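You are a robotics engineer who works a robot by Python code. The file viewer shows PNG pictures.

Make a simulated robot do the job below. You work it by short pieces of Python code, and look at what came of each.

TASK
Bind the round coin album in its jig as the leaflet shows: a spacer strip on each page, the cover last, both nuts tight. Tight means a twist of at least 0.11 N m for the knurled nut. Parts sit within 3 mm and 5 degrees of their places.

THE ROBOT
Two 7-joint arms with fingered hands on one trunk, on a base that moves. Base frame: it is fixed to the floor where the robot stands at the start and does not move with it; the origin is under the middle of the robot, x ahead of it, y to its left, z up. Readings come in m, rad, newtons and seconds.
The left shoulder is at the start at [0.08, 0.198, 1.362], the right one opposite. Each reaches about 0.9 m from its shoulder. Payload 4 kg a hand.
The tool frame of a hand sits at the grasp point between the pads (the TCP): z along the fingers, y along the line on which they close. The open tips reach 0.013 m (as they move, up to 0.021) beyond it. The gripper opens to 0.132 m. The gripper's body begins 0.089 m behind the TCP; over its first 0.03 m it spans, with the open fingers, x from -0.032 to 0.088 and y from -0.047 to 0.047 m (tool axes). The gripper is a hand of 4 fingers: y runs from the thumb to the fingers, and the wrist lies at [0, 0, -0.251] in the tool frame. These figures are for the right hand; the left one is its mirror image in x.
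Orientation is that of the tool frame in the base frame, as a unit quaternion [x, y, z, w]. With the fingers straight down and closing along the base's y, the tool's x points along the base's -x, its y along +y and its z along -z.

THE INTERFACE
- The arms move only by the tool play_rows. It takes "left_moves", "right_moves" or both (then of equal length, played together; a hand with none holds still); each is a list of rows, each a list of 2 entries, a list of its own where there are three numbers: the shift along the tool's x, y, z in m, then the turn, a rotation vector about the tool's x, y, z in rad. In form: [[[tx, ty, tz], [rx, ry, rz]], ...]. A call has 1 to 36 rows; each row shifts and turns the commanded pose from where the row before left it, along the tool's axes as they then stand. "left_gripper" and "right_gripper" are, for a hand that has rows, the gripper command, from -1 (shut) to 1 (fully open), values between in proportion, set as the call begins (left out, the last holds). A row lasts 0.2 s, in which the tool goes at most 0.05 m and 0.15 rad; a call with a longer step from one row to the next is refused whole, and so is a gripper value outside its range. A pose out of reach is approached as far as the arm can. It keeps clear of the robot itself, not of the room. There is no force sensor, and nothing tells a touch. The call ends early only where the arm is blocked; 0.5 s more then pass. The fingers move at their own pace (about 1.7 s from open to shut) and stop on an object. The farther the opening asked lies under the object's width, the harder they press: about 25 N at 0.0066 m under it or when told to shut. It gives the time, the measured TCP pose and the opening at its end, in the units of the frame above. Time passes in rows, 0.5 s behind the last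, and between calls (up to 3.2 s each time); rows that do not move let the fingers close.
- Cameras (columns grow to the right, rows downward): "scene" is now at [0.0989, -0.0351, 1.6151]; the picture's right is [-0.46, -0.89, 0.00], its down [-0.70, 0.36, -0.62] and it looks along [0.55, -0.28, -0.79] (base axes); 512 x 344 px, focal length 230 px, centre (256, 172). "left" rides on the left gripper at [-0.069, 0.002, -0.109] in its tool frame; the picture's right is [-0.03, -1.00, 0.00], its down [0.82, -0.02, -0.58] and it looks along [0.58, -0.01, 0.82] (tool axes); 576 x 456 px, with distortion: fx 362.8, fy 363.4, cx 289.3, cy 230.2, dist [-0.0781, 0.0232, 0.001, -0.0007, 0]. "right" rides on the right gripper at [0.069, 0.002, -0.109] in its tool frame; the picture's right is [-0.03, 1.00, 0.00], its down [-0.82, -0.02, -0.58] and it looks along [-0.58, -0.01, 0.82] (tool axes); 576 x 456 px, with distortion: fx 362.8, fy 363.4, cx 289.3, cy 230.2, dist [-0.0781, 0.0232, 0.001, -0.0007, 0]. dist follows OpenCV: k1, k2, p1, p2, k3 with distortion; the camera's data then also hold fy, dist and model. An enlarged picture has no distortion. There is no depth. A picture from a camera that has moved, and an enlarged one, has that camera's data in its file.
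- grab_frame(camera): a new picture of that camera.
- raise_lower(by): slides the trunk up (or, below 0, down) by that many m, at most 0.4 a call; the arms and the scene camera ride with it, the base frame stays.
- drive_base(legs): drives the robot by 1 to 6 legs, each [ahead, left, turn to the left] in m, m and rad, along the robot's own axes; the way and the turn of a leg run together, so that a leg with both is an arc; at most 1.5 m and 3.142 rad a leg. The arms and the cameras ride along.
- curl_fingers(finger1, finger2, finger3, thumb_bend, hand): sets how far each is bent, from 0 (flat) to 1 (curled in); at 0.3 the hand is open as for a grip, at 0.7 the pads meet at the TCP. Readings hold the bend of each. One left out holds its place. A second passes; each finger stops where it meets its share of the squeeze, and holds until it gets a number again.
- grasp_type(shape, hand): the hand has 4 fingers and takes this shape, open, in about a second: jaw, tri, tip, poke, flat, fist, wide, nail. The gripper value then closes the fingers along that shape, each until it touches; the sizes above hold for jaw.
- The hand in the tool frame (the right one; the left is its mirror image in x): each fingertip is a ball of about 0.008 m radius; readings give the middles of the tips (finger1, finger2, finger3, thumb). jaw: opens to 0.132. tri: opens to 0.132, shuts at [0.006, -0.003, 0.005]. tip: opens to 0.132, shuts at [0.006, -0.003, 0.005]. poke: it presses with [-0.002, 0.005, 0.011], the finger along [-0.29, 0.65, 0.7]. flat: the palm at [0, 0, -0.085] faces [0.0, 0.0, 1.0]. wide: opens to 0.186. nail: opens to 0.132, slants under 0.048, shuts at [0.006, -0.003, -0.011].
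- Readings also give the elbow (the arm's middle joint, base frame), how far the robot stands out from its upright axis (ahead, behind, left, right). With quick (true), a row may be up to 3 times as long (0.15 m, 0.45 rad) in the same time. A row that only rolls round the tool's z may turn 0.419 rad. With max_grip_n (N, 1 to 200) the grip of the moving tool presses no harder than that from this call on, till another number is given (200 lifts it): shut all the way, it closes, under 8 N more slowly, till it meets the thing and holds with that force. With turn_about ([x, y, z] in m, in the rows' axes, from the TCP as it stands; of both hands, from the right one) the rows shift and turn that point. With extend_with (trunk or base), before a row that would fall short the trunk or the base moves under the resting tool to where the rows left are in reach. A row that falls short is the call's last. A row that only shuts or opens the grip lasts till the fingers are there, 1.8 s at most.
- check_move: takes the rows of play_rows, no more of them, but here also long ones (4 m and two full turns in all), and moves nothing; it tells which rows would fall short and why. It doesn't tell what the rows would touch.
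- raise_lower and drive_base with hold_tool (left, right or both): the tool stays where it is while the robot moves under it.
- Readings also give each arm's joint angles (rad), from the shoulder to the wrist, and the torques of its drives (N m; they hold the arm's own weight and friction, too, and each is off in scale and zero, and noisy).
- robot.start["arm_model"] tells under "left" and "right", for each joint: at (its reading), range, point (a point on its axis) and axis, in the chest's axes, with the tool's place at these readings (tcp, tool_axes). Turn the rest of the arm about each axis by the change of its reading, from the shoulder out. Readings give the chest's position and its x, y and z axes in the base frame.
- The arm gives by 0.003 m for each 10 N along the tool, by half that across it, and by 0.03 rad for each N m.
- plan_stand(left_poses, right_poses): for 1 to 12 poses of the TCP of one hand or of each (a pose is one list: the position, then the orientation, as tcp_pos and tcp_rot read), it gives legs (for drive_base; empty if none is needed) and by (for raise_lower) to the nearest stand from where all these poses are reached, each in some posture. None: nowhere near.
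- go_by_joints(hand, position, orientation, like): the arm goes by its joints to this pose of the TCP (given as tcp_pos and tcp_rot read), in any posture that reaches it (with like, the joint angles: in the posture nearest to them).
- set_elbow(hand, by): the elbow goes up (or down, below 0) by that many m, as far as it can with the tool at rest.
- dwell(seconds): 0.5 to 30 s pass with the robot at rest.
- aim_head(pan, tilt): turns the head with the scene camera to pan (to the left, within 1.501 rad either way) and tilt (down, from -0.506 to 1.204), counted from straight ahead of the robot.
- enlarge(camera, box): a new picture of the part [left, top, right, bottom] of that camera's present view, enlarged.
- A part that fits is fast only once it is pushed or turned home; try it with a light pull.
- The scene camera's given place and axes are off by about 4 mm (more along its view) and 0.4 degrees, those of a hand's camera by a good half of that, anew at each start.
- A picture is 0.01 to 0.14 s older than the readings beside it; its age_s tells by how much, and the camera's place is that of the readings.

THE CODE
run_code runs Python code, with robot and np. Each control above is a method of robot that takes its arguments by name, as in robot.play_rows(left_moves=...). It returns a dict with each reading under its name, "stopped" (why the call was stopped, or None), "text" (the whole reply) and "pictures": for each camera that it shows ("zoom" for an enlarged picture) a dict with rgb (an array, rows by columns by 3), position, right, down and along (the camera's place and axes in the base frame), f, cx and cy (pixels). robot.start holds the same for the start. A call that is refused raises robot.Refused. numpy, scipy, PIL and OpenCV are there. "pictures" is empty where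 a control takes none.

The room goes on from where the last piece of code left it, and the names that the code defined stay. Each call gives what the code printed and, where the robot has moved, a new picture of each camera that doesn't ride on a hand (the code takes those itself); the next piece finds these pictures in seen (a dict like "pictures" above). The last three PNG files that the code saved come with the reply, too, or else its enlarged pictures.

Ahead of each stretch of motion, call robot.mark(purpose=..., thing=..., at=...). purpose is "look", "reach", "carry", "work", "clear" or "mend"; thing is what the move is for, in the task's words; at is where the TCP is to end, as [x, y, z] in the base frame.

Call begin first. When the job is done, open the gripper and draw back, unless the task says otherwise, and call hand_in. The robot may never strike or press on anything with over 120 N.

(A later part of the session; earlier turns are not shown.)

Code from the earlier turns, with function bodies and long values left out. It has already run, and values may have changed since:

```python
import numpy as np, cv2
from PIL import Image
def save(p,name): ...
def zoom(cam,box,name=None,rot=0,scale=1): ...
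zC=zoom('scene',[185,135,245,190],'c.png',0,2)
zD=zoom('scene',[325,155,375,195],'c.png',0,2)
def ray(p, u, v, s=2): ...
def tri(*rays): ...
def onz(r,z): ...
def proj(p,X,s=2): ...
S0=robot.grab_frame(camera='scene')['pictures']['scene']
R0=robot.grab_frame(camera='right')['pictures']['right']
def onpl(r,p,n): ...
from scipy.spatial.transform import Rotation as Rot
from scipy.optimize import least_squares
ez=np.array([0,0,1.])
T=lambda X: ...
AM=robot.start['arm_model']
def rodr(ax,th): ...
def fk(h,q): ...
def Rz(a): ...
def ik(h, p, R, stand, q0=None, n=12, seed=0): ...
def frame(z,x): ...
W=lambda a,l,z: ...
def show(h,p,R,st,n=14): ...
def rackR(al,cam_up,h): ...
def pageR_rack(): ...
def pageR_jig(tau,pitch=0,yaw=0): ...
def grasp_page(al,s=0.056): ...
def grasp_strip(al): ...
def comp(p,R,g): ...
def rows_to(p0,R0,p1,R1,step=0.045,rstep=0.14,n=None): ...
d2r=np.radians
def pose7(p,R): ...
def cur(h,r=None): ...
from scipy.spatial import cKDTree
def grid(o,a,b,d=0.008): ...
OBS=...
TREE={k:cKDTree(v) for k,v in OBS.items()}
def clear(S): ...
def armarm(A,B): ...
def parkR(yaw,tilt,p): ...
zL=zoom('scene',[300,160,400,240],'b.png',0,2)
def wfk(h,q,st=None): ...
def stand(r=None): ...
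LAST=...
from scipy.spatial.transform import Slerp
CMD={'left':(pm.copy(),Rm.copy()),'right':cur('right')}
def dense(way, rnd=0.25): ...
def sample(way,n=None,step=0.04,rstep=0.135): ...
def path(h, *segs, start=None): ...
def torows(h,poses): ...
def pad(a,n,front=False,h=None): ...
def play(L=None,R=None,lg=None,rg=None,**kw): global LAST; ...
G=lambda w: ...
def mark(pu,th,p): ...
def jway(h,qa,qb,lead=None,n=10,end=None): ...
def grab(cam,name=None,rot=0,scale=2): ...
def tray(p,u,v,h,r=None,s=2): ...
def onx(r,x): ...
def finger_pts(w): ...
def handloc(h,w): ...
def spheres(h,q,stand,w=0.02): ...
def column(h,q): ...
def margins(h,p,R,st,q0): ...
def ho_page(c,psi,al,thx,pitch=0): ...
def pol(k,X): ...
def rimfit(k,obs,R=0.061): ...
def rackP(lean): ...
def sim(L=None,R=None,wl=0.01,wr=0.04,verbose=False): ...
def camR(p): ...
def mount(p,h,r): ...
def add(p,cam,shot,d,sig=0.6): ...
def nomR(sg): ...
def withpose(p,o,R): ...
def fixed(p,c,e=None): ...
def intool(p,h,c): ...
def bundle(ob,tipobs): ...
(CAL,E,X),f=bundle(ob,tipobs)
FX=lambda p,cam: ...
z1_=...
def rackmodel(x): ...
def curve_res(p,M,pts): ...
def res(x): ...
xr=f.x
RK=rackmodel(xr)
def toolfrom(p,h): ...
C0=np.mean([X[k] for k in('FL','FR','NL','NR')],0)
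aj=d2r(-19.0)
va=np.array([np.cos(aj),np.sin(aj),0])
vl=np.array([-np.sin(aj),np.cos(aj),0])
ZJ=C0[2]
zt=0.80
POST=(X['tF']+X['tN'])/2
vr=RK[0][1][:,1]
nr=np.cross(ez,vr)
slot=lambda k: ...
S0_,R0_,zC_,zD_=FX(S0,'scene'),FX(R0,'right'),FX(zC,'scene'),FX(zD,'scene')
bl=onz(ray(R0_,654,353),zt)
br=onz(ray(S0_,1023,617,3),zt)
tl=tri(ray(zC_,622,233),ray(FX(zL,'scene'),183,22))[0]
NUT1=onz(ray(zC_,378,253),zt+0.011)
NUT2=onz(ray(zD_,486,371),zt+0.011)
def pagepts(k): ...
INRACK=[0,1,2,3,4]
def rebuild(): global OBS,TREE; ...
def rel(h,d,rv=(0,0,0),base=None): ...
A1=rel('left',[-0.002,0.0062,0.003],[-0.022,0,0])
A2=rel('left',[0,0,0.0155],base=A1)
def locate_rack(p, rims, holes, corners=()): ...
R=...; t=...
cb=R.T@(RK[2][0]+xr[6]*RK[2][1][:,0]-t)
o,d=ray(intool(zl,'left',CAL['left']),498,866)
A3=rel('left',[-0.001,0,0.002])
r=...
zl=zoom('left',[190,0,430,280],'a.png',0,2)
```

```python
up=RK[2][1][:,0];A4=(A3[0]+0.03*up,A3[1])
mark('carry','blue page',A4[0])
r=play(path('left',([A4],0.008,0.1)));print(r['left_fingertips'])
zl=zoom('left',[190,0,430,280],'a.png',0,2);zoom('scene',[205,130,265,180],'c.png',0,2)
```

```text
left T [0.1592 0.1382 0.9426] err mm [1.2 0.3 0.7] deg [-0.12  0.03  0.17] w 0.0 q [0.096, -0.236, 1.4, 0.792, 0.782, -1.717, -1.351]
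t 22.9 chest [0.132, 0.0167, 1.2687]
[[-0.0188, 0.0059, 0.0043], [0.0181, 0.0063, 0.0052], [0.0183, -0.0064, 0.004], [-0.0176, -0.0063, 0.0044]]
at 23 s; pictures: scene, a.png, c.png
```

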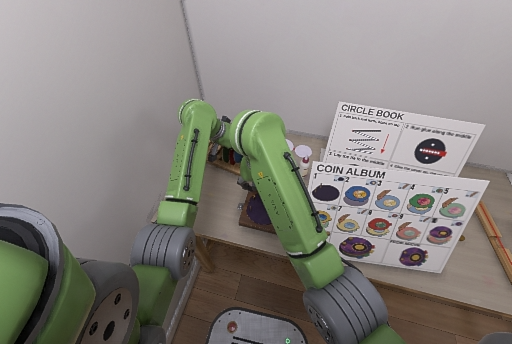

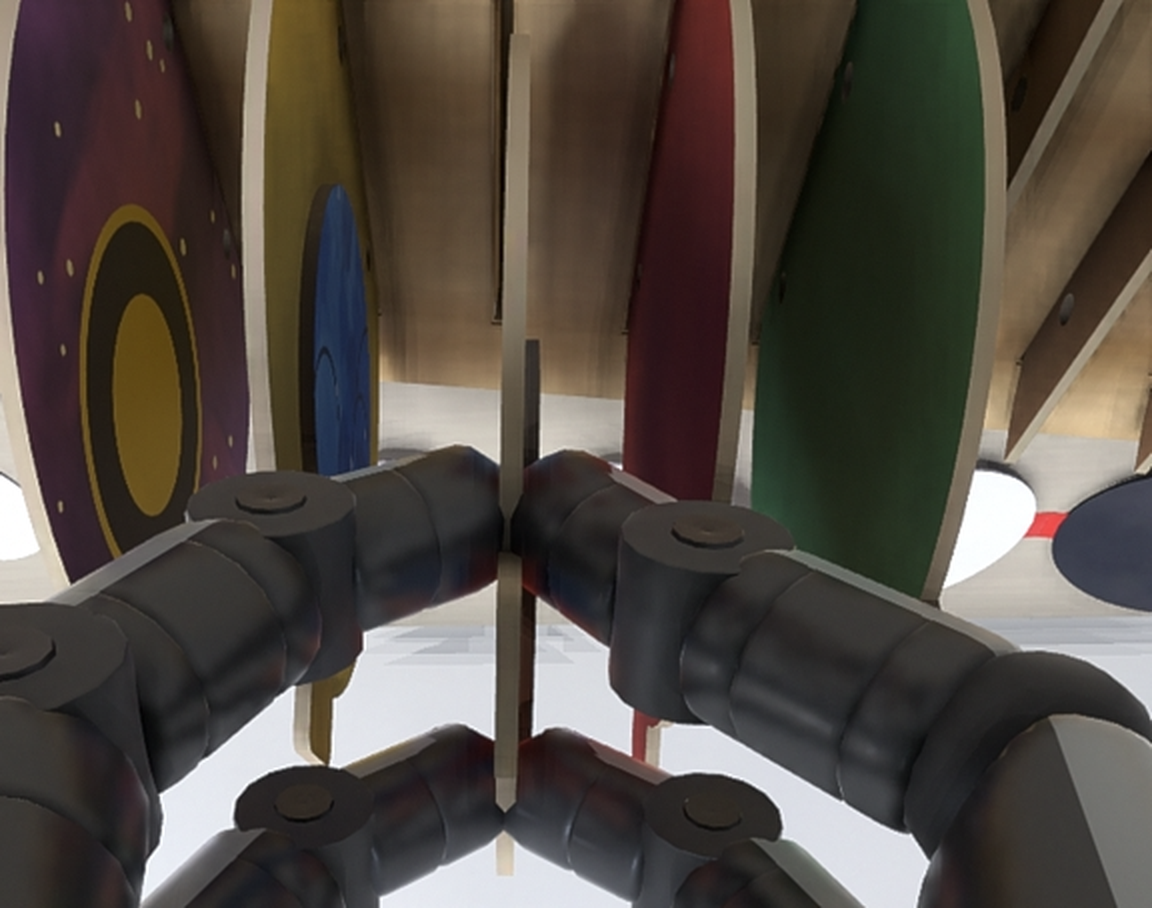

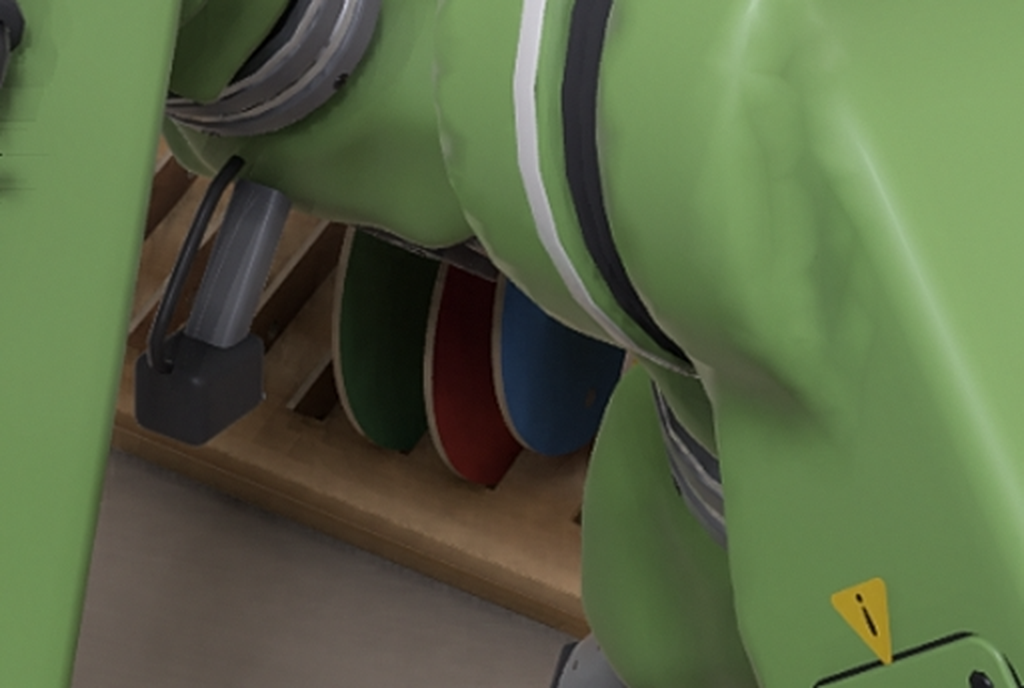

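```python
import time
INRACK=[0,1,3,4];rebuild()
def grasp_page(al,s=0.0575):
    z=np.array([-np.sin(al),np.cos(al),0]);x=np.array([np.cos(al),np.sin(al),0])
    return np.array([0.04,0,0])-s*z,frame(z,x)
def ho_page(c,psi,al,thx):
    Rp=Rz(psi-al)@pageR_jig(0);o=c-0.04*Rp[:,0]
    gR=(np.array([0.04,0,0.002]),frame(-ez,np.array([-np.sin(thx),np.cos(thx),0])))
    return comp(o,Rp,grasp_page(al)),comp(o,Rp,gR)
HELD={'page':np.array([[r_*np.cos(t),0,0.058+r_*np.sin(t),0.003] for t in np.linspace(0,6.28,36,endpoint=False) for r_ in(0.059,0.04)])}
from scipy.interpolate import CubicSpline
from scipy.spatial.transform import RotationSpline
def spline(way,n=40):
    d=[max(np.linalg.norm(b[0]-a[0])/0.04,np.linalg.norm(Rot.from_matrix(a[1].T@b[1]).as_rotvec())/0.135,1e-3) for a,b in zip(way[:-1],way[1:])]
    s=np.r_[0,np.cumsum(d)];t=np.linspace(0,s[-1],n+1)[1:]
    P=CubicSpline(s,[w[0] for w in way],bc_type='natural')(t);Rr=RotationSpline(s,Rot.from_matrix([w[1] for w in way]))(t).as_matrix()
    return list(zip(P,Rr)),s[-1]
def evalpath(h,poses,q,other,w,held=None,st=None,skip=0):
    st=st or stand();worst={};rg=np.array(AM[h]['range'])
    for i,(p,R) in enumerate(poses):
        s=ik(h,p,R,st,q0=q)
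        if not s: worst['ik']=worst.get('ik',0)-0.02;continue
        q=s[0][0];S=spheres(h,q,st,w);d={k:float((t.query(S[:,:3])[0]-S[:,3]).min()) for k,t in TREE.items()}
        if i<skip:d.pop('pages',None)
        if held is not None:
            H=np.c_[p+held[:,:3]@R.T,held[:,3]]
            d.update({'h'+k:float((t.query(H[:,:3])[0]-H[:,3]).min()) for k,t in TREE.items()});S=np.vstack([S,H])
        if other is not None:d['arms']=armarm(S,other)
        d['col']=column(h,q);d['sing']=abs(q[5])*0.08;d['q6']=(2.86-abs(q[5]))*0.15
        for k,v in d.items():worst[k]=min(worst.get(k,9),v)
    return worst,q
WANT=dict(pages=0.012,hpages=0.016,arms=0.03,col=0.018,leaf=0.03,wall=0.03,jig=0.02,hjig=0.02,table=0.02,htable=0.02,hleaf=0.03,hwall=0.03,coin=0.02,hcoin=0.02,sing=0.035,q6=0.015,ik=0)
def optimise(h,start,mids,end,other,w,held=None,iters=250,skip=0,seed=0,q=None,want=None):
    rs=np.random.RandomState(seed);q=np.array(LAST[h+'_joint angles']) if q is None else q;want=want or WANT
    def cost(m):
        poses,L=spline([start]+m+[end],16);wv,_=evalpath(h,poses,q,other,w,held,skip=skip)
        return L*0.0006+sum(max(0,want.get(k,0)-v) for k,v in wv.items()),wv,L
    best=cost(mids);sc=1.0;t0=time.time()
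    for it in range(iters):
        if time.time()-t0>45:break
        m=list(mids);i=rs.randint(len(m));s=rs.choice([0.3,1,2])
        m[i]=(m[i][0]+rs.randn(3)*0.008*s,Rot.from_rotvec(rs.randn(3)*0.06*s).as_matrix()@m[i][1])
        c=cost(m)
        if c[0]<best[0]:best=c;mids=m
    print(it,'cost',round(best[0],4),'rows',round(best[2],1),{k:round(v,3) for k,v in best[1].items() if v<0.05});return mids
ST=stand();SRp=spheres('right',LAST['right_joint angles'],ST,0.04)
HL,HR=ho_page(W(0.02,0.11,0.93),d2r(20),d2r(57),d2r(52))
p_,R_=CMD['left']
m1=(p_+0.055*up-0.03*vr,R_)
m2=(W(0.06,0.12,0.99),Rz(d2r(25))@rodr(vr,d2r(25))@rodr(nr,d2r(-25))@R_)
mids=optimise('left',CMD['left'],[m1,m2],HL,SRp,0.002,HELD['page'],skip=1)
print([T(m[0]) for m in mids])
```

```text
249 cost 0.0205 rows 15.6 {'hpages': 0.012, 'arms': 0.03, 'col': 0.011}
[array([0.1769, 0.1302, 0.987 ]), array([0.0433, 0.1668, 1.0226])]
at 23 s; pictures: none, as the robot has not moved
```

```python
mids=optimise('left',CMD['left'],mids,HL,SRp,0.002,HELD['page'],skip=1,seed=1)
def smooth(h,way,step=0.035,rstep=0.13): return path(h,(spline([CMD[h]]+way,60)[0],step,rstep))
Lp=smooth('left',mids+[HL],0.03,0.12)
q=np.array(LAST['left_joint angles'])
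for i,P_ in enumerate(Lp):
    wv,q=evalpath('left',[P_],q,SRp,0.002,HELD['page']);print(i,T(P_[0]),np.round(q,2),{k:round(v,3) for k,v in wv.items() if v<0.04})
print(robot.check_move(left_moves=torows('left',Lp))['text'][:200])
```

```text
249 cost 0.0143 rows 13.8 {'hpages': 0.016, 'arms': 0.03, 'col': 0.012}
0 [0.1627 0.1311 0.9694] [ 0.08 -0.23  1.44  0.8   0.78 -1.76 -1.32] {'pages': 0.032, 'hpages': 0.021, 'col': 0.022}
1 [0.1647 0.126  0.9973] [ 0.06 -0.23  1.49  0.81  0.77 -1.8  -1.3 ] {'hpages': 0.016, 'col': 0.023}
2 [0.1575 0.1256 1.0245] [ 0.03 -0.29  1.54  0.89  0.73 -1.81 -1.3 ] {'hpages': 0.02, 'col': 0.018}
3 [0.1392 0.132  1.0417] [ 0.02 -0.44  1.58  1.05  0.65 -1.79 -1.35] {'hpages': 0.02, 'col': 0.012}
4 [0.1179 0.1407 1.0487] [ 0.   -0.59  1.58  1.23  0.55 -1.72 -1.42] {'hpages': 0.024, 'arms': 0.036, 'col': 0.012}
5 [0.0957 0.1497 1.0501] [-0.01 -0.74  1.54  1.43  0.45 -1.63 -1.5 ] {'hpages': 0.036, 'arms': 0.03, 'col': 0.013}
6 [0.0735 0.1582 1.0479] [-0.02 -0.86  1.46  1.61  0.33 -1.51 -1.59] {'arms': 0.032, 'col': 0.015}
7 [0.052  0.1652 1.043 ] [-0.04 -0.96  1.35  1.78  0.2  -1.37 -1.67] {'col': 0.016}
8 [0.0319 0.1699 1.0359] [-0.07 -1.03  1.23  1.91  0.06 -1.22 -1.73] {'col': 0.018}
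9 [0.0144 0.171  1.027 ] [-0.12 -1.08  1.11  2.   -0.12 -1.08 -1.75] {'col': 0.022}
10 [-0.      0.1681  1.0164] [-0.19 -1.1   0.99  2.05 -0.33 -0.97 -1.7 ] {'col': 0.027}
11 [-0.0113  0.1614  1.0042] [-0.29 -1.09  0.88  2.07 -0.57 -0.92 -1.59] {'arms': 0.036, 'col': 0.032}
12 [-0.0197  0.1513  0.9907] [-0.4  -1.06  0.79  2.06 -0.78 -0.95 -1.45] {'arms': 0.036, 'col': 0.039}
13 [-0.0255  0.1383  0.9762] [-0.52 -1.01  0.71  2.02 -0.95 -1.03 -1.33] {}
14 [-0.0294  0.1234  0.9611] [-0.63 -0.96  0.66  1.95 -1.07 -1.13 -1.24] {'arms': 0.039}
15 [-0.0321  0.1071  0.9456] [-0.73 -0.9   0.61  1.87 -1.16 -1.23 -1.18] {'arms': 0.03}
16 [-0.034   0.0903  0.93  ] [-0.81 -0.84  0.57  1.78 -1.23 -1.32 -1.13] {'arms': 0.03}
every row is in reach
left fingertips at the last pose, as now bent (base frame): [[0.597, 0.055, 0.924], [0.598, 0.019, 0.924], [0.597, 0.019, 0.936], [0.596, 0.055, 0.936]]
at 23 s; pictures: scene
```

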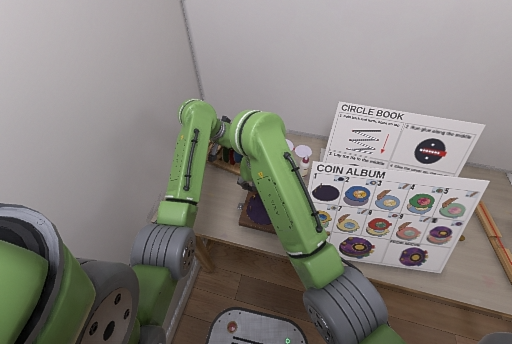

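```python
mark('carry','blue page',HL[0])
r=play(Lp);print(r['left_fingertips'])
zl=zoom('left',[190,0,430,280],'a.png',0,2);R6=grab('right','b.png');zoom('scene',[190,130,310,240],'c.png',0,2)
```

```text
left T [-0.0326  0.0881  0.9306] err mm [ 0.6 -2.6  0.6] deg [-0.11 -0.    0.26] w 0.0 q [-0.812, -0.867, 0.637, 1.773, -1.215, -1.312, -1.173]
t 26.8 chest [0.1309, 0.0175, 1.2568]
[[-0.0188, 0.0059, 0.0043], [0.0181, 0.0063, 0.0052], [0.0183, -0.0064, 0.004], [-0.0176, -0.0063, 0.0044]]
at 27 s; pictures: scene, a.png, b.png, c.png
```

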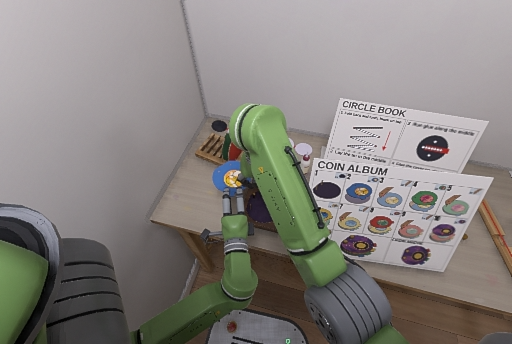

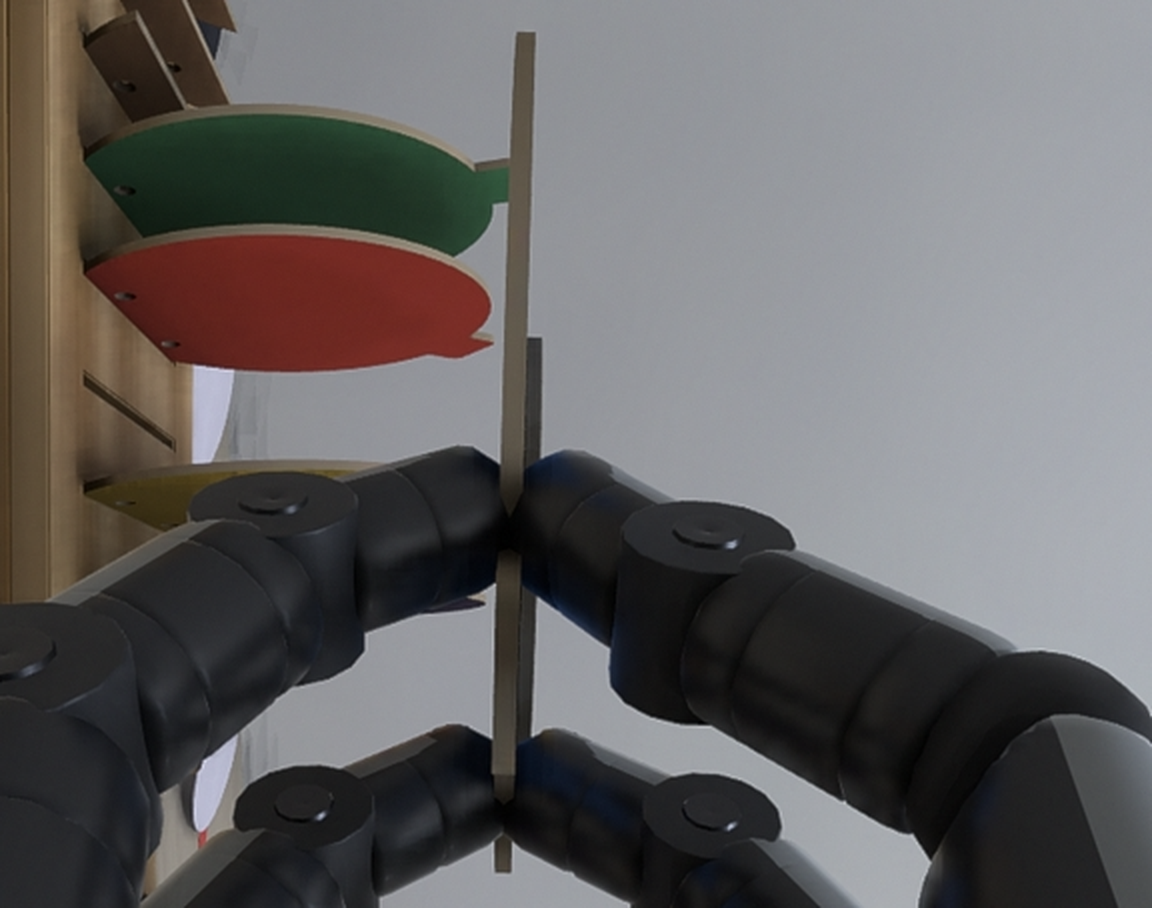

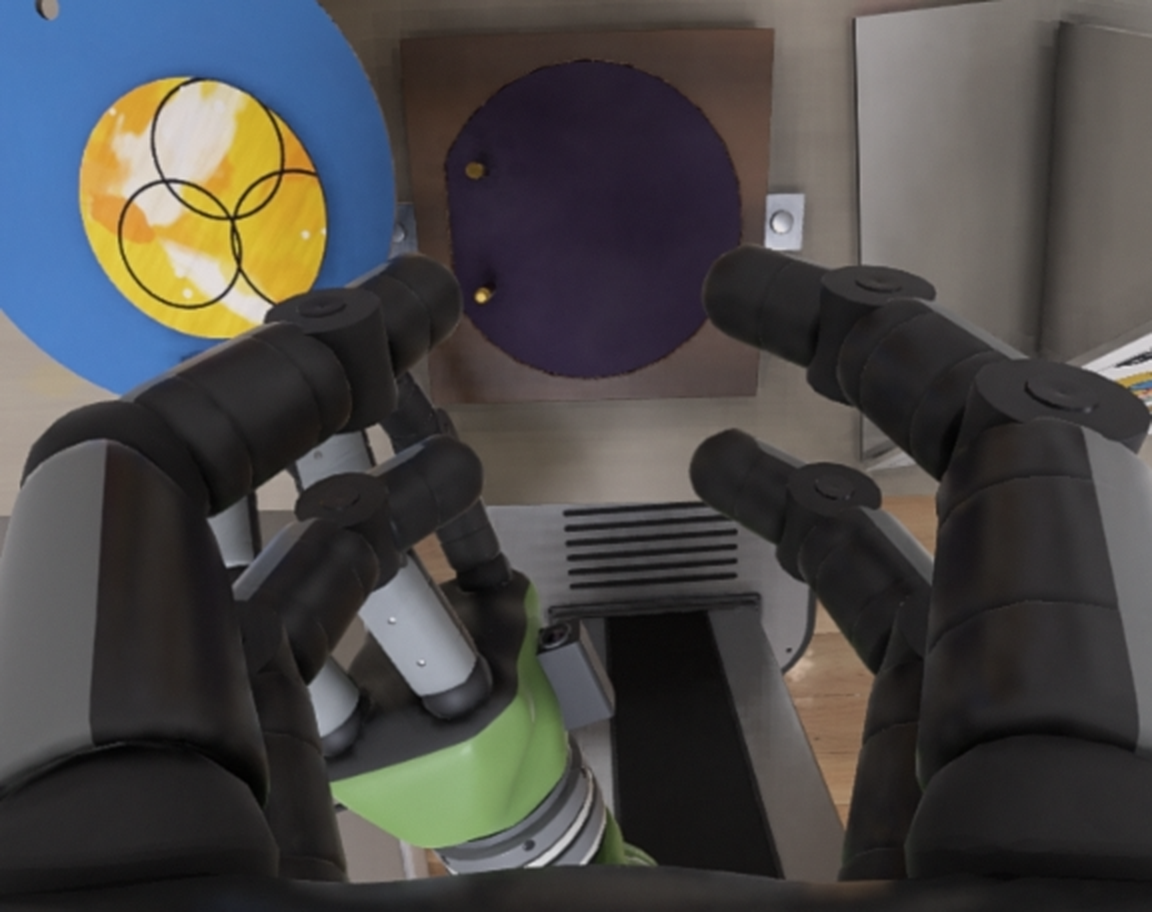

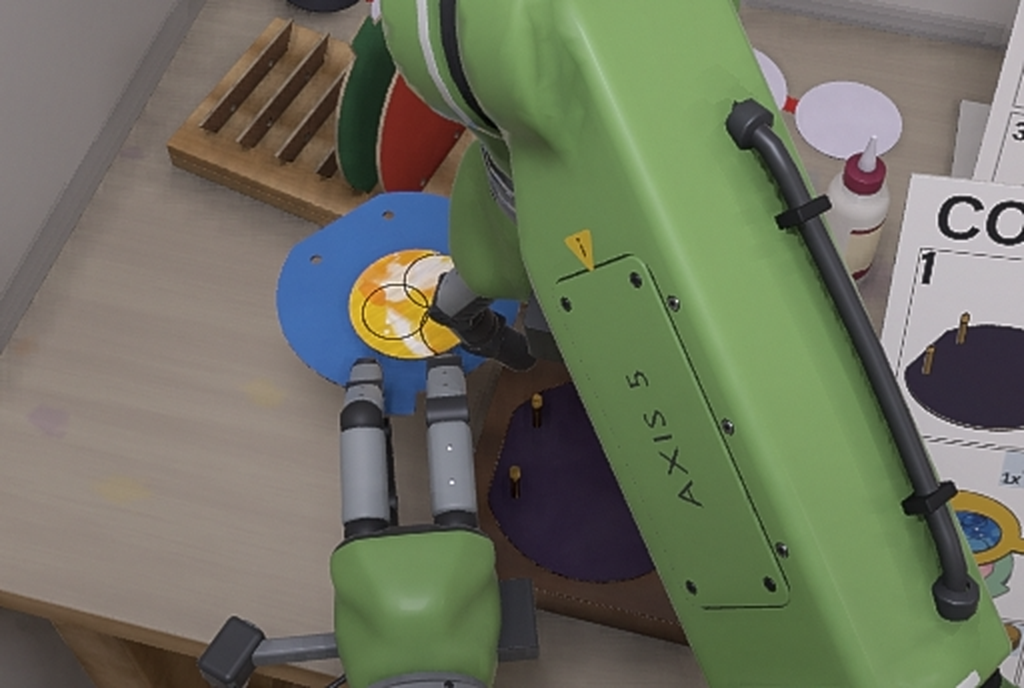

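```python
def plane_from_edge(zl,uv1,uv2):
    q=intool(zl,'left',CAL['left']);o,d1=ray(q,*uv1);_,d2=ray(q,*uv2);n=np.cross(d1,d2);n/=np.linalg.norm(n);n*=-np.sign(n[1])
    return o,n
o,n=plane_from_edge(zl,(526,32),(503,872));print(o,n,'y at centre',o[1]-((0-o[0])*n[0]+(0.058-o[2])*n[2])/n[1])
tL,RL=toolfrom(zl,'left');print('page normal world',RL@n)
above=(HR[0]+0.035*ez,HR[1])
Rp=smooth('right',[((CMD['right'][0]+above[0])/2+0.012*ez+0.01*va,Slerp([0,1],Rot.from_matrix([CMD['right'][1],HR[1]]))(0.5).as_matrix()),above],0.018,0.1)
sim(None,Rp,wl=0.002,wr=0.132)
mark('reach','blue page',HR[0])
r=play(None,Rp,rg=1);print(r['right_fingertips'])
R7=grab('right','b.png');L7=grab('left','a.png')
```

```text
[-0.0694  0.002  -0.111 ] [-0.0029 -0.9999 -0.0148] y at centre -0.0006974110942476876
page normal world [-0.0115  0.0029  0.9999]
clear {'arms': (0.024, 0), 'Rleaf': (0.051, 0), 'Rcol': (0.049, 0)}
q {'left': array([-0.812, -0.867,  0.637,  1.773, -1.215, -1.312, -1.173]), 'right': array([-0.7246,  0.5186,  1.0329,  0.3805,  2.1521,  2.5076, -2.0515])}
7 rows; every row is in reach
right T [0.0177 0.1121 0.9674] err mm [-1.5  2.7  0.4] deg [-0.   -0.    0.33] w 0.1305 q [-0.728, 0.51, 1.033, 0.387, 2.154, 2.501, -2.046]
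t 29.4 chest [0.1306, 0.018, 1.262]
[[0.0182, 0.0732, 0.0056], [-0.0171, 0.0743, 0.005], [-0.0181, -0.074, 0.0048], [0.0184, -0.0739, 0.0045]]
at 29 s; pictures: scene, b.png, a.png
```

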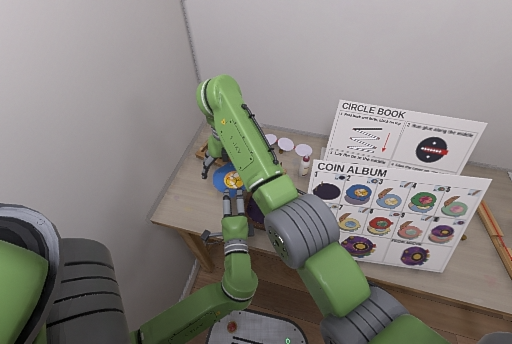

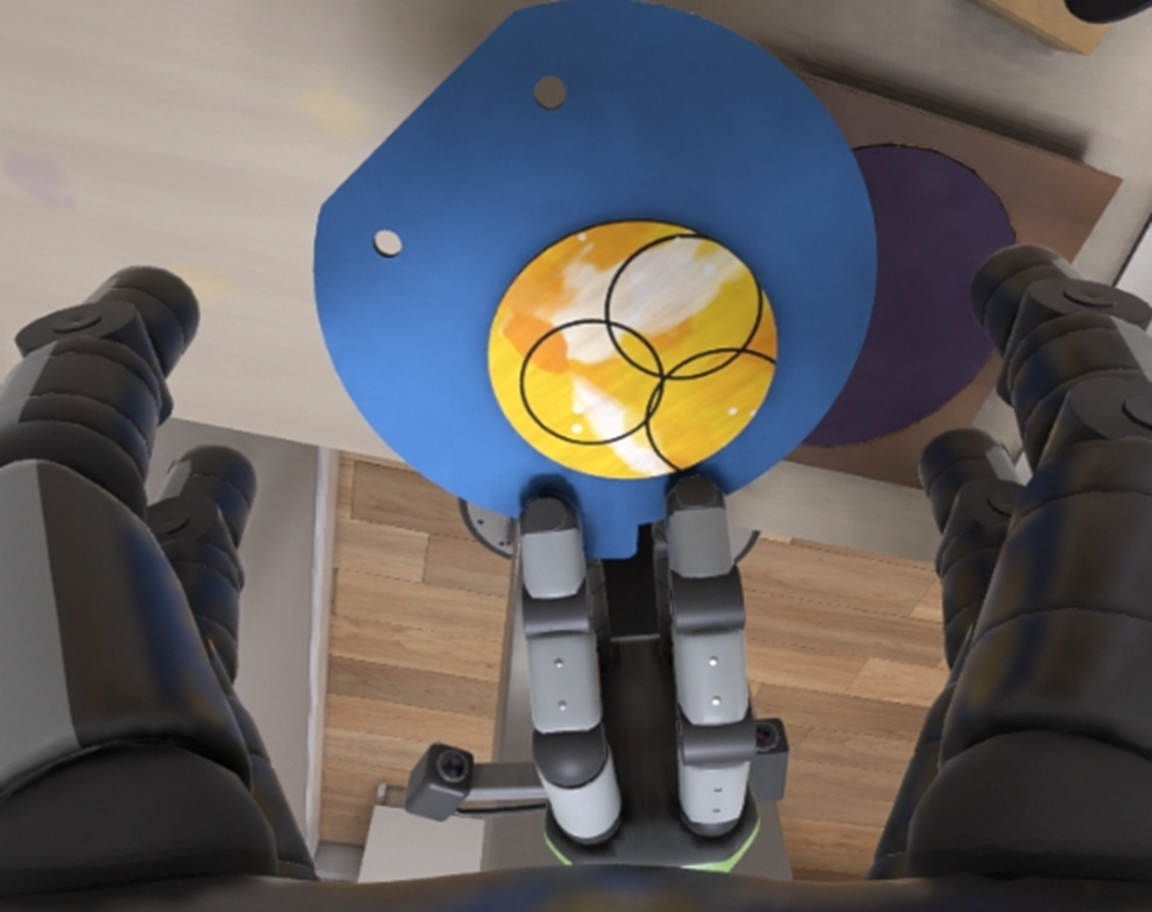

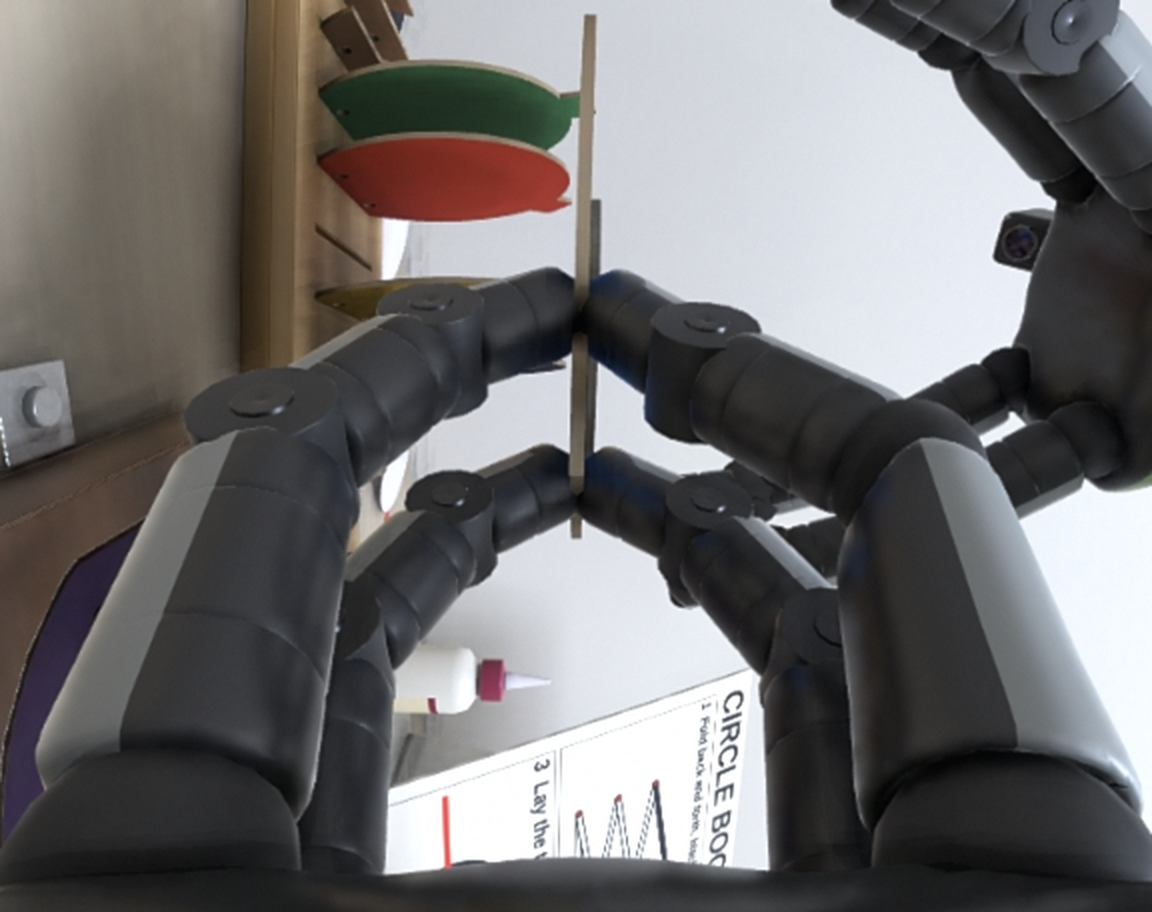

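```python
from scipy.ndimage import map_coordinates
PG=dict(R=0.06,uc=0.04,us=-0.0135,hs=0.022,hr=0.003,ul=0.0128)
def outline(kind,g=PG,what='rim holes'):
    P=[];N=[];K=[]
    R,uc,us=g['R'],g['uc'],g['us'];a0=np.arccos((uc-us)/R)
    if 'rim' in what:
        for t in np.linspace(a0+0.03,2*np.pi-a0-0.03,110 if kind=='page' else 260):
            u=uc-R*np.cos(t)
            if kind=='strip' and u>g['ul']-0.002:continue
            P.append([u,R*np.sin(t)]);N.append([-np.cos(t),np.sin(t)]);K.append(0)
        for v in np.linspace(-0.024,0.024,16):P.append([us,v]);N.append([-1,0]);K.append(1)
        if kind=='strip':
            for v in np.linspace(-0.049,0.049,32):P.append([g['ul'],v]);N.append([1,0]);K.append(4)
    if 'holes' in what:
      for s in(-1,1):
        for t in np.linspace(0,2*np.pi,20,endpoint=False):P.append([g['hr']*np.cos(t),s*g['hs']+g['hr']*np.sin(t)]);N.append([-np.cos(t),-np.sin(t)]);K.append(2 if s<0 else 3)
    return np.c_[P,np.zeros(len(P))],np.c_[N,np.zeros(len(P))],np.array(K)
def edges(q,uv,nv,w,thr=14):
    img=np.asarray(q['rgb']).astype(float);s=np.arange(-w,w+3.01,0.25);out=np.full(len(uv),np.nan);H,Wd=img.shape[:2]
    for i,(p,n) in enumerate(zip(uv,nv)):
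        xy=p+np.outer(s,n)
        if xy[:,0].min()<1 or xy[:,1].min()<1 or xy[:,0].max()>Wd-2 or xy[:,1].max()>H-2:continue
        c=np.stack([map_coordinates(img[:,:,k],[xy[:,1],xy[:,0]],order=1) for k in range(3)],1)
        gq=np.linalg.norm(c[8:]-c[:-8],axis=1);sm=s[4:-4]
        pk=[j for j in range(1,len(gq)-1) if gq[j]>=gq[j-1] and gq[j]>gq[j+1] and gq[j]>max(thr,0.3*gq.max()) and sm[j]<=w]
        if pk:
            j=pk[0];a,b=max(0,j-4),min(len(gq),j+5);wt=np.maximum(gq[a:b]-0.6*gq[j],0);out[i]=(sm[a:b]*wt).sum()/wt.sum()
    return out
def occluded(q,Xt,h,w):
    # hidden by own fingers?
    loc=handloc(h,w)[7:];o=np.array(q['position']);d=Xt-o;L=np.linalg.norm(d,axis=1);d=d/L[:,None]
    c=loc[:,:3]-o;t=d@c.T;dist=np.sqrt(np.maximum((c**2).sum(1)[None]-t**2,0))
    return ((dist<loc[:,3][None]+0.0025)&(t<L[:,None]+0.008)).any(1)
def fitpart(pics,kind,p0,R0,wgrip,nprior=None,free=(),ws=(10,4,2.5,2),mask=None,show='a.png',nsig=0.004,g=None):
    # pose (right tool frame) of the top face's frame
    g=dict(g or PG);qs=[intool(p,'right',CAL['right']) for p in pics];p0=p0.copy();R0=R0.copy()
    for w in ws:
        P,N,K=outline(kind,g);D=[]
        for q in qs:
            Xt=p0+P@R0.T;uv=proj(q,Xt,1);nv=proj(q,Xt+0.0005*N@R0.T,1)-uv;tv=proj(q,Xt+0.0005*np.cross(ez,N)@R0.T,1)-uv
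            n2=np.c_[-tv[:,1],tv[:,0]];n2*=np.sign((n2*nv).sum(1))[:,None];n2/=np.linalg.norm(n2,axis=1)[:,None]
            sc=q['f']/363;e=edges(q,uv,n2,w*max(1,sc*0.6));ok=~np.isnan(e)&~occluded(q,Xt,'right',wgrip)
            if mask is not None:ok&=mask(P)
            if w>5: ok&=(K!=2)&(K!=3)
            D.append((q,ok,uv[ok]+n2[ok]*e[ok,None],n2[ok]))
        def res(x):
            g2=dict(g);g2.update({k:g[k]+v for k,v in zip(free,x[6:])});P2=outline(kind,g2)[0] if free else P
            if len(P2)!=len(P):P2=P
            R=R0@Rot.from_rotvec(x[3:6]).as_matrix();e=[((proj(q,p0+x[:3]+P2[ok]@R.T,1)-m)*n).sum(1)/(0.3*max(1,q['f']/363*0.5)) for q,ok,m,n in D]
            if nprior is not None:e+=[np.cross(R[:,2],nprior)/nsig/3]*9
            return np.concatenate(e)
        f=least_squares(res,np.zeros(6+len(free)),x_scale=[0.001]*3+[0.01]*3+[0.001]*len(free),loss='cauchy')
        p0=p0+f.x[:3];R0=R0@Rot.from_rotvec(f.x[3:6]).as_matrix();g.update({k:g[k]+v for k,v in zip(free,f.x[6:])})
    print('fit n',[int(d[1].sum()) for d in D],'med res',round(float(np.median(np.abs(f.fun))),2),'inliers',round(float((np.abs(f.fun)<2).mean()),2),{k:round(g[k],5) for k in free})
    if show:
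        q=qs[-1];im=cv2.resize(np.asarray(q['rgb']).astype(np.uint8),None,fx=2,fy=2,interpolation=cv2.INTER_CUBIC)
        for u in proj(q,p0+outline(kind,g)[0]@R0.T,2):cv2.circle(im,(int(round(u[0]*8)),int(round(u[1]*8))),10,(255,0,0),-1,cv2.LINE_AA,3)
        Image.fromarray(im).save(show)
    return p0,R0,g
def pagepose_from_left(tL,RL,al):
    gp_,gR_=grasp_page(al);Rp=RL@gR_.T;return tL-Rp@gp_,Rp
tL,RL=toolfrom(L7,'left');tR,RR=toolfrom(R7,'right')
pw,Rw=pagepose_from_left(tL,RL,d2r(57));p0=RR.T@(pw+0.0015*ez-tR);R0p=RR.T@Rw;npri=RR.T@RL@n
print('pred',p0,'n',npri)
q=intool(R7,'right',CAL['right']);hN,hF=[onpl(ray(q,*u),p0,npri) for u in((387,243),(550,92))];print(hN,hF,np.linalg.norm(hN-hF))
v_=(hF-hN)/np.linalg.norm(hF-hN);R0p=np.stack([np.cross(v_,npri),v_,npri],1);p0=(hN+hF)/2
pp,Rpp,g=fitpart([R7],'page',p0,R0p,0.132,None,free=('uc','us','hs','hr'),ws=(6,4,2.5,2))
print(pp,Rpp[:,2],'centre',pp+g['uc']*Rpp[:,0])
pp,Rpp,g=fitpart([R7],'page',p0,R0p,0.132,npri,free=('uc','us','hs','hr'),ws=(6,4,2.5,2))
print(pp,Rpp[:,2],'centre',pp+g['uc']*Rpp[:,0])
```

```text
pred [ 0.035  -0.0188  0.0331] n [-0.01   -0.0023 -0.9999]
[ 0.0192 -0.0388  0.0333] [ 0.046  -0.0049  0.0329] 0.04329526259460931
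fit n [143] med res 0.28 inliers 0.95 {'uc': np.float64(0.04016), 'us': np.float64(-0.01396), 'hs': np.float64(0.02197), 'hr': np.float64(0.00291)}
[ 0.032  -0.0222  0.0349] [-0.0194  0.0002 -0.9998] centre [0.0005 0.0027 0.0356]
fit n [116] med res 0.22 inliers 0.97 {'uc': np.float64(0.03956), 'us': np.float64(-0.01449), 'hs': np.float64(0.02178), 'hr': np.float64(0.0019)}
[ 0.0316 -0.0219  0.0352] [-0.0157 -0.0011 -0.9999] centre [0.0006 0.0027 0.0356]
at 29 s; pictures: a.png
```

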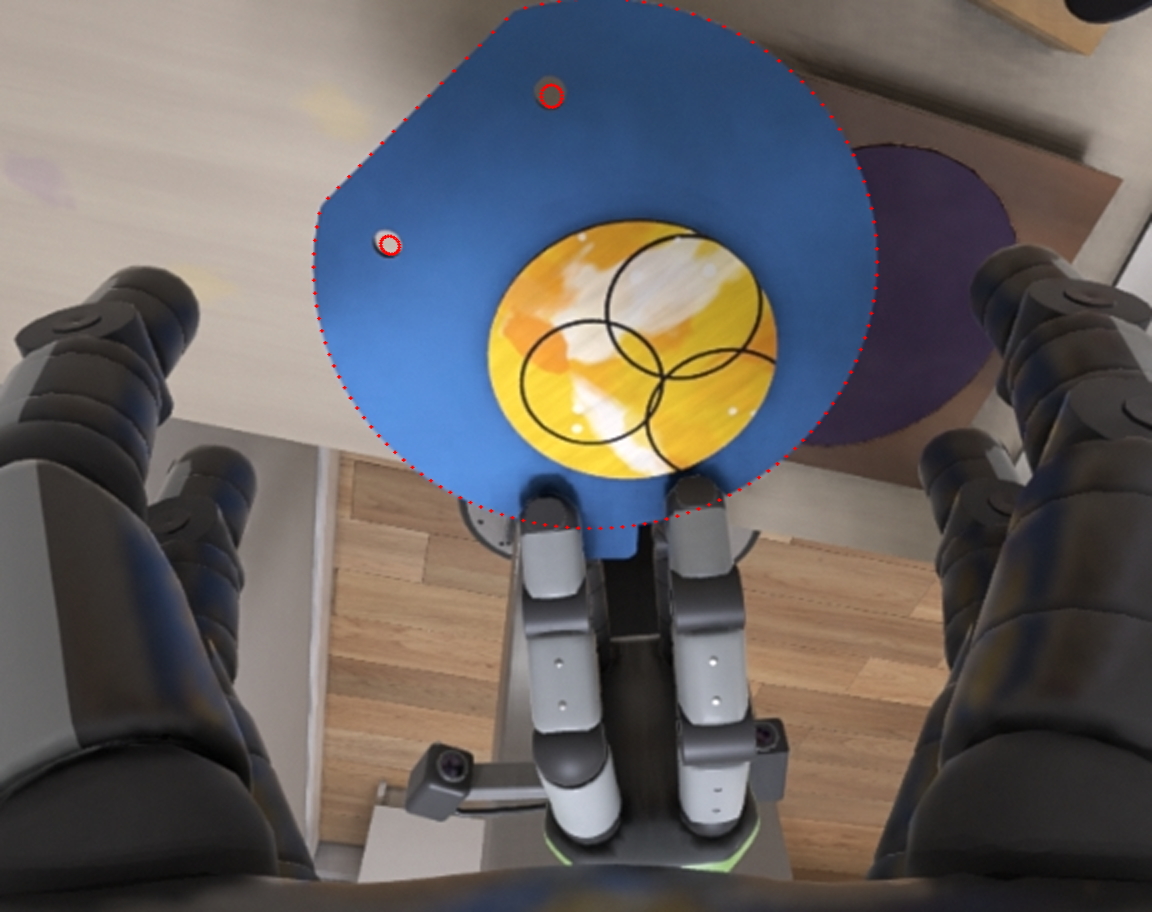

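```python
PG['us']=-0.014
B1=rel('right',[0.0005,0.0027,0.010],[-0.001,0.015,0]);B2=rel('right',[0,0,0.025],base=B1)
mark('reach','blue page',B2[0])
r=play(None,path('right',([B1],0.010,0.1),([B2],0.009,0.1)))
R8=grab('right','b.png');L8=grab('left','a.png')
v_=(hF-hN)/np.linalg.norm(hF-hN)
def moved(pp,Rpp,a,b):
    # part pose in tool frame after the hand went from pose a to pose b (part fixed in the room)
    return b[1].T@(a[0]+a[1]@pp-b[0]),b[1].T@a[1]@Rpp
pp,Rpp=moved(pp,Rpp,above,B2)
pp,Rpp,g=fitpart([R8],'page',pp,Rpp,0.132,None,ws=(7,4,2.5,2),show='b.png')
print(pp,Rpp[:,2],'centre',pp+0.04*Rpp[:,0])
```

```text
right T [0.0182 0.1087 0.9343] err mm [-2.8  2.1  2.3] deg [0.32 0.04 0.33] w 0.1305 q [-0.723, 0.443, 0.962, 0.489, 2.229, 2.398, -1.974]
t 30.8 chest [0.1312, 0.0186, 1.2687]
fit n [148] med res 0.43 inliers 0.95 {}
[ 0.0315 -0.0256  0.002 ] [-0.0047 -0.008  -1.    ] centre [ 0.0002 -0.0007  0.0019]
at 31 s; pictures: scene, a.png, b.png
```

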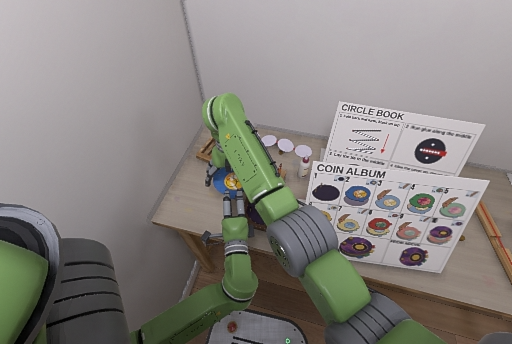

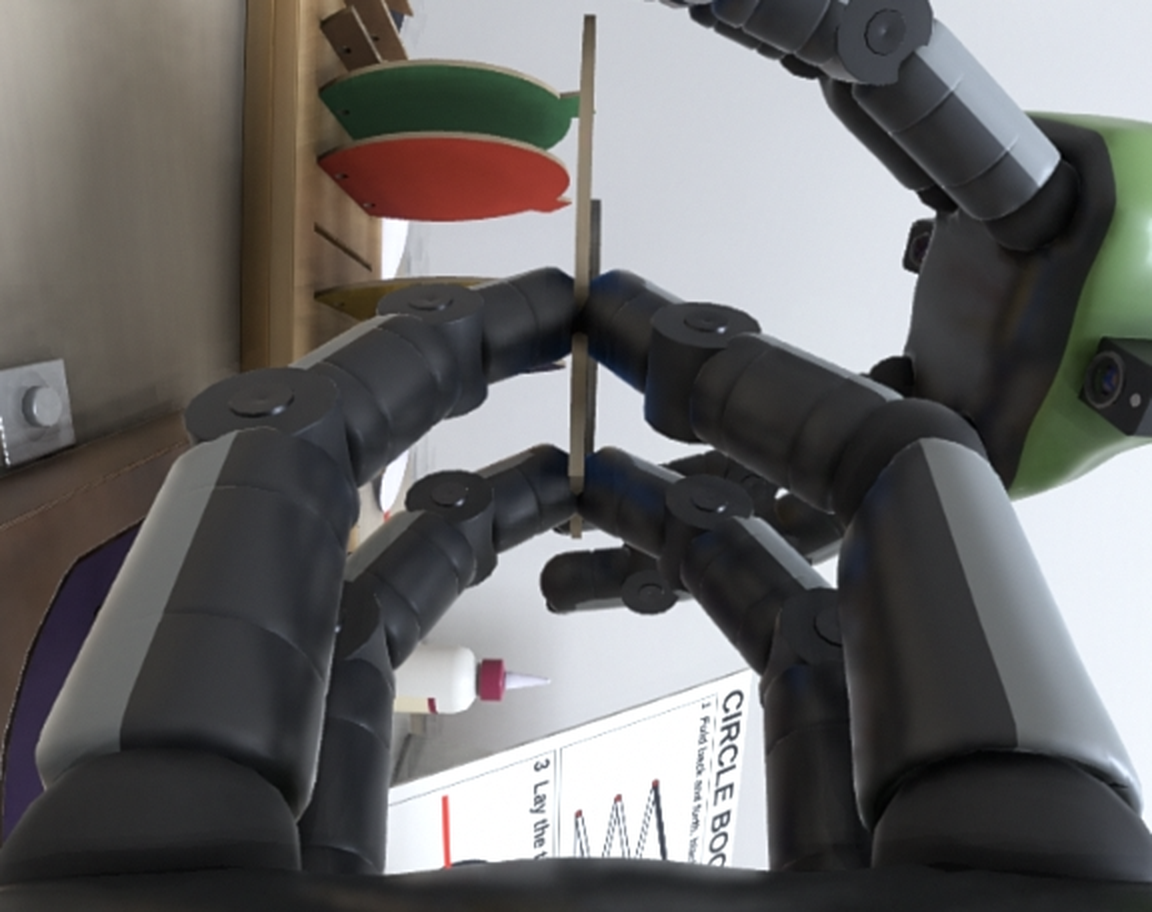

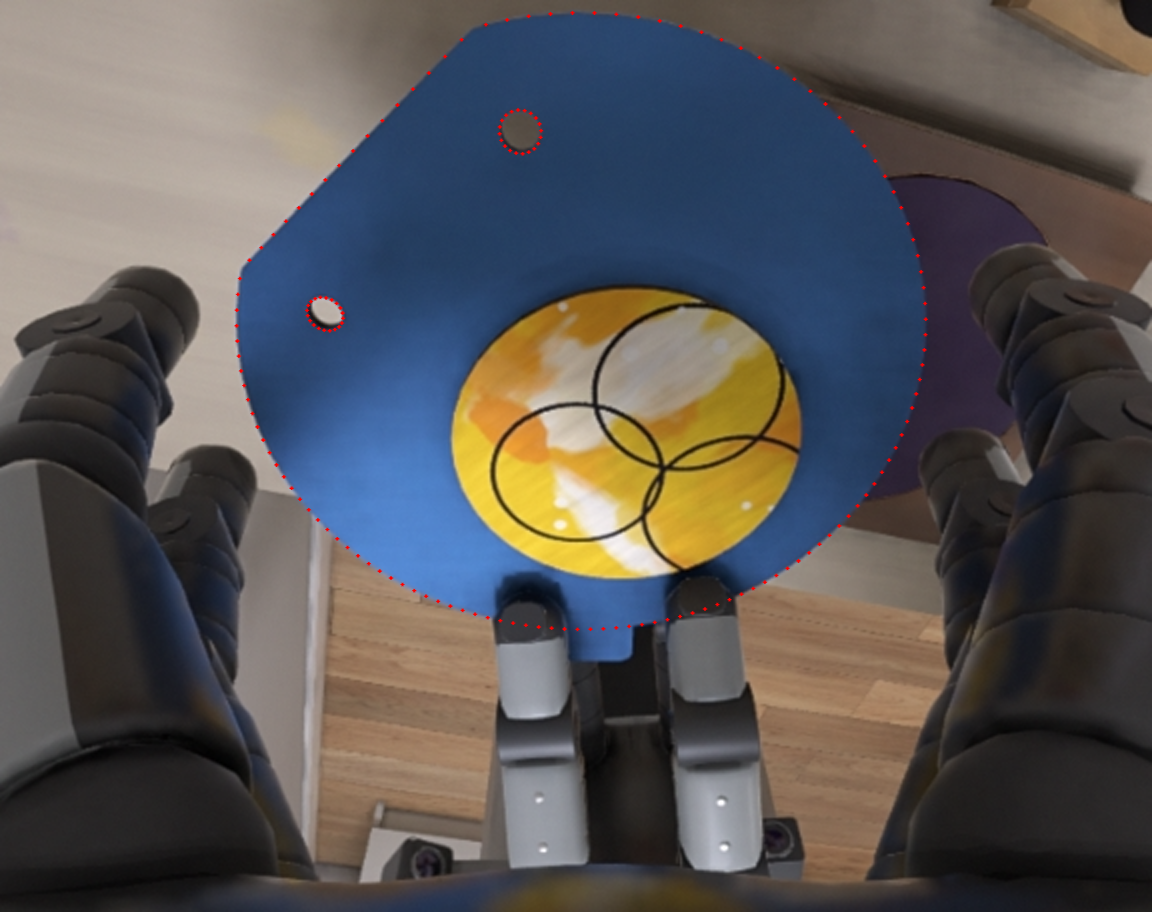

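```python
r=play(None,[CMD['right']],rg=-1,max_grip_n=8);print(r['right_fingertips'],r['right_bend'])
R9=grab('right');L9=grab('left','a.png')
pp,Rpp,g=fitpart([R9],'page',pp,Rpp,r['right_grip_width'],None,ws=(4,2.5,2),show='b.png')
print(pp,Rpp[:,2],'centre',pp+0.04*Rpp[:,0])
```

```text
right T [0.018  0.1088 0.934 ] err mm [-3.   2.3  2. ] deg [0.2  0.05 0.33] w 0.111 q [-0.724, 0.442, 0.962, 0.49, 2.231, 2.396, -1.974]
t 32.1 chest [0.1312, 0.0185, 1.2687]
[[0.0184, 0.0621, 0.006], [-0.0177, 0.0617, 0.0066], [-0.0182, -0.0629, 0.0049], [0.0183, -0.0643, 0.0053]] [0.37, 0.37, 0.37, 0.36]
fit n [121] med res 0.48 inliers 0.93 {}
[ 0.0316 -0.0254  0.0017] [-0.0065 -0.0107 -0.9999] centre [ 0.0003 -0.0006  0.0016]
at 32 s; pictures: scene, a.png, b.png
```

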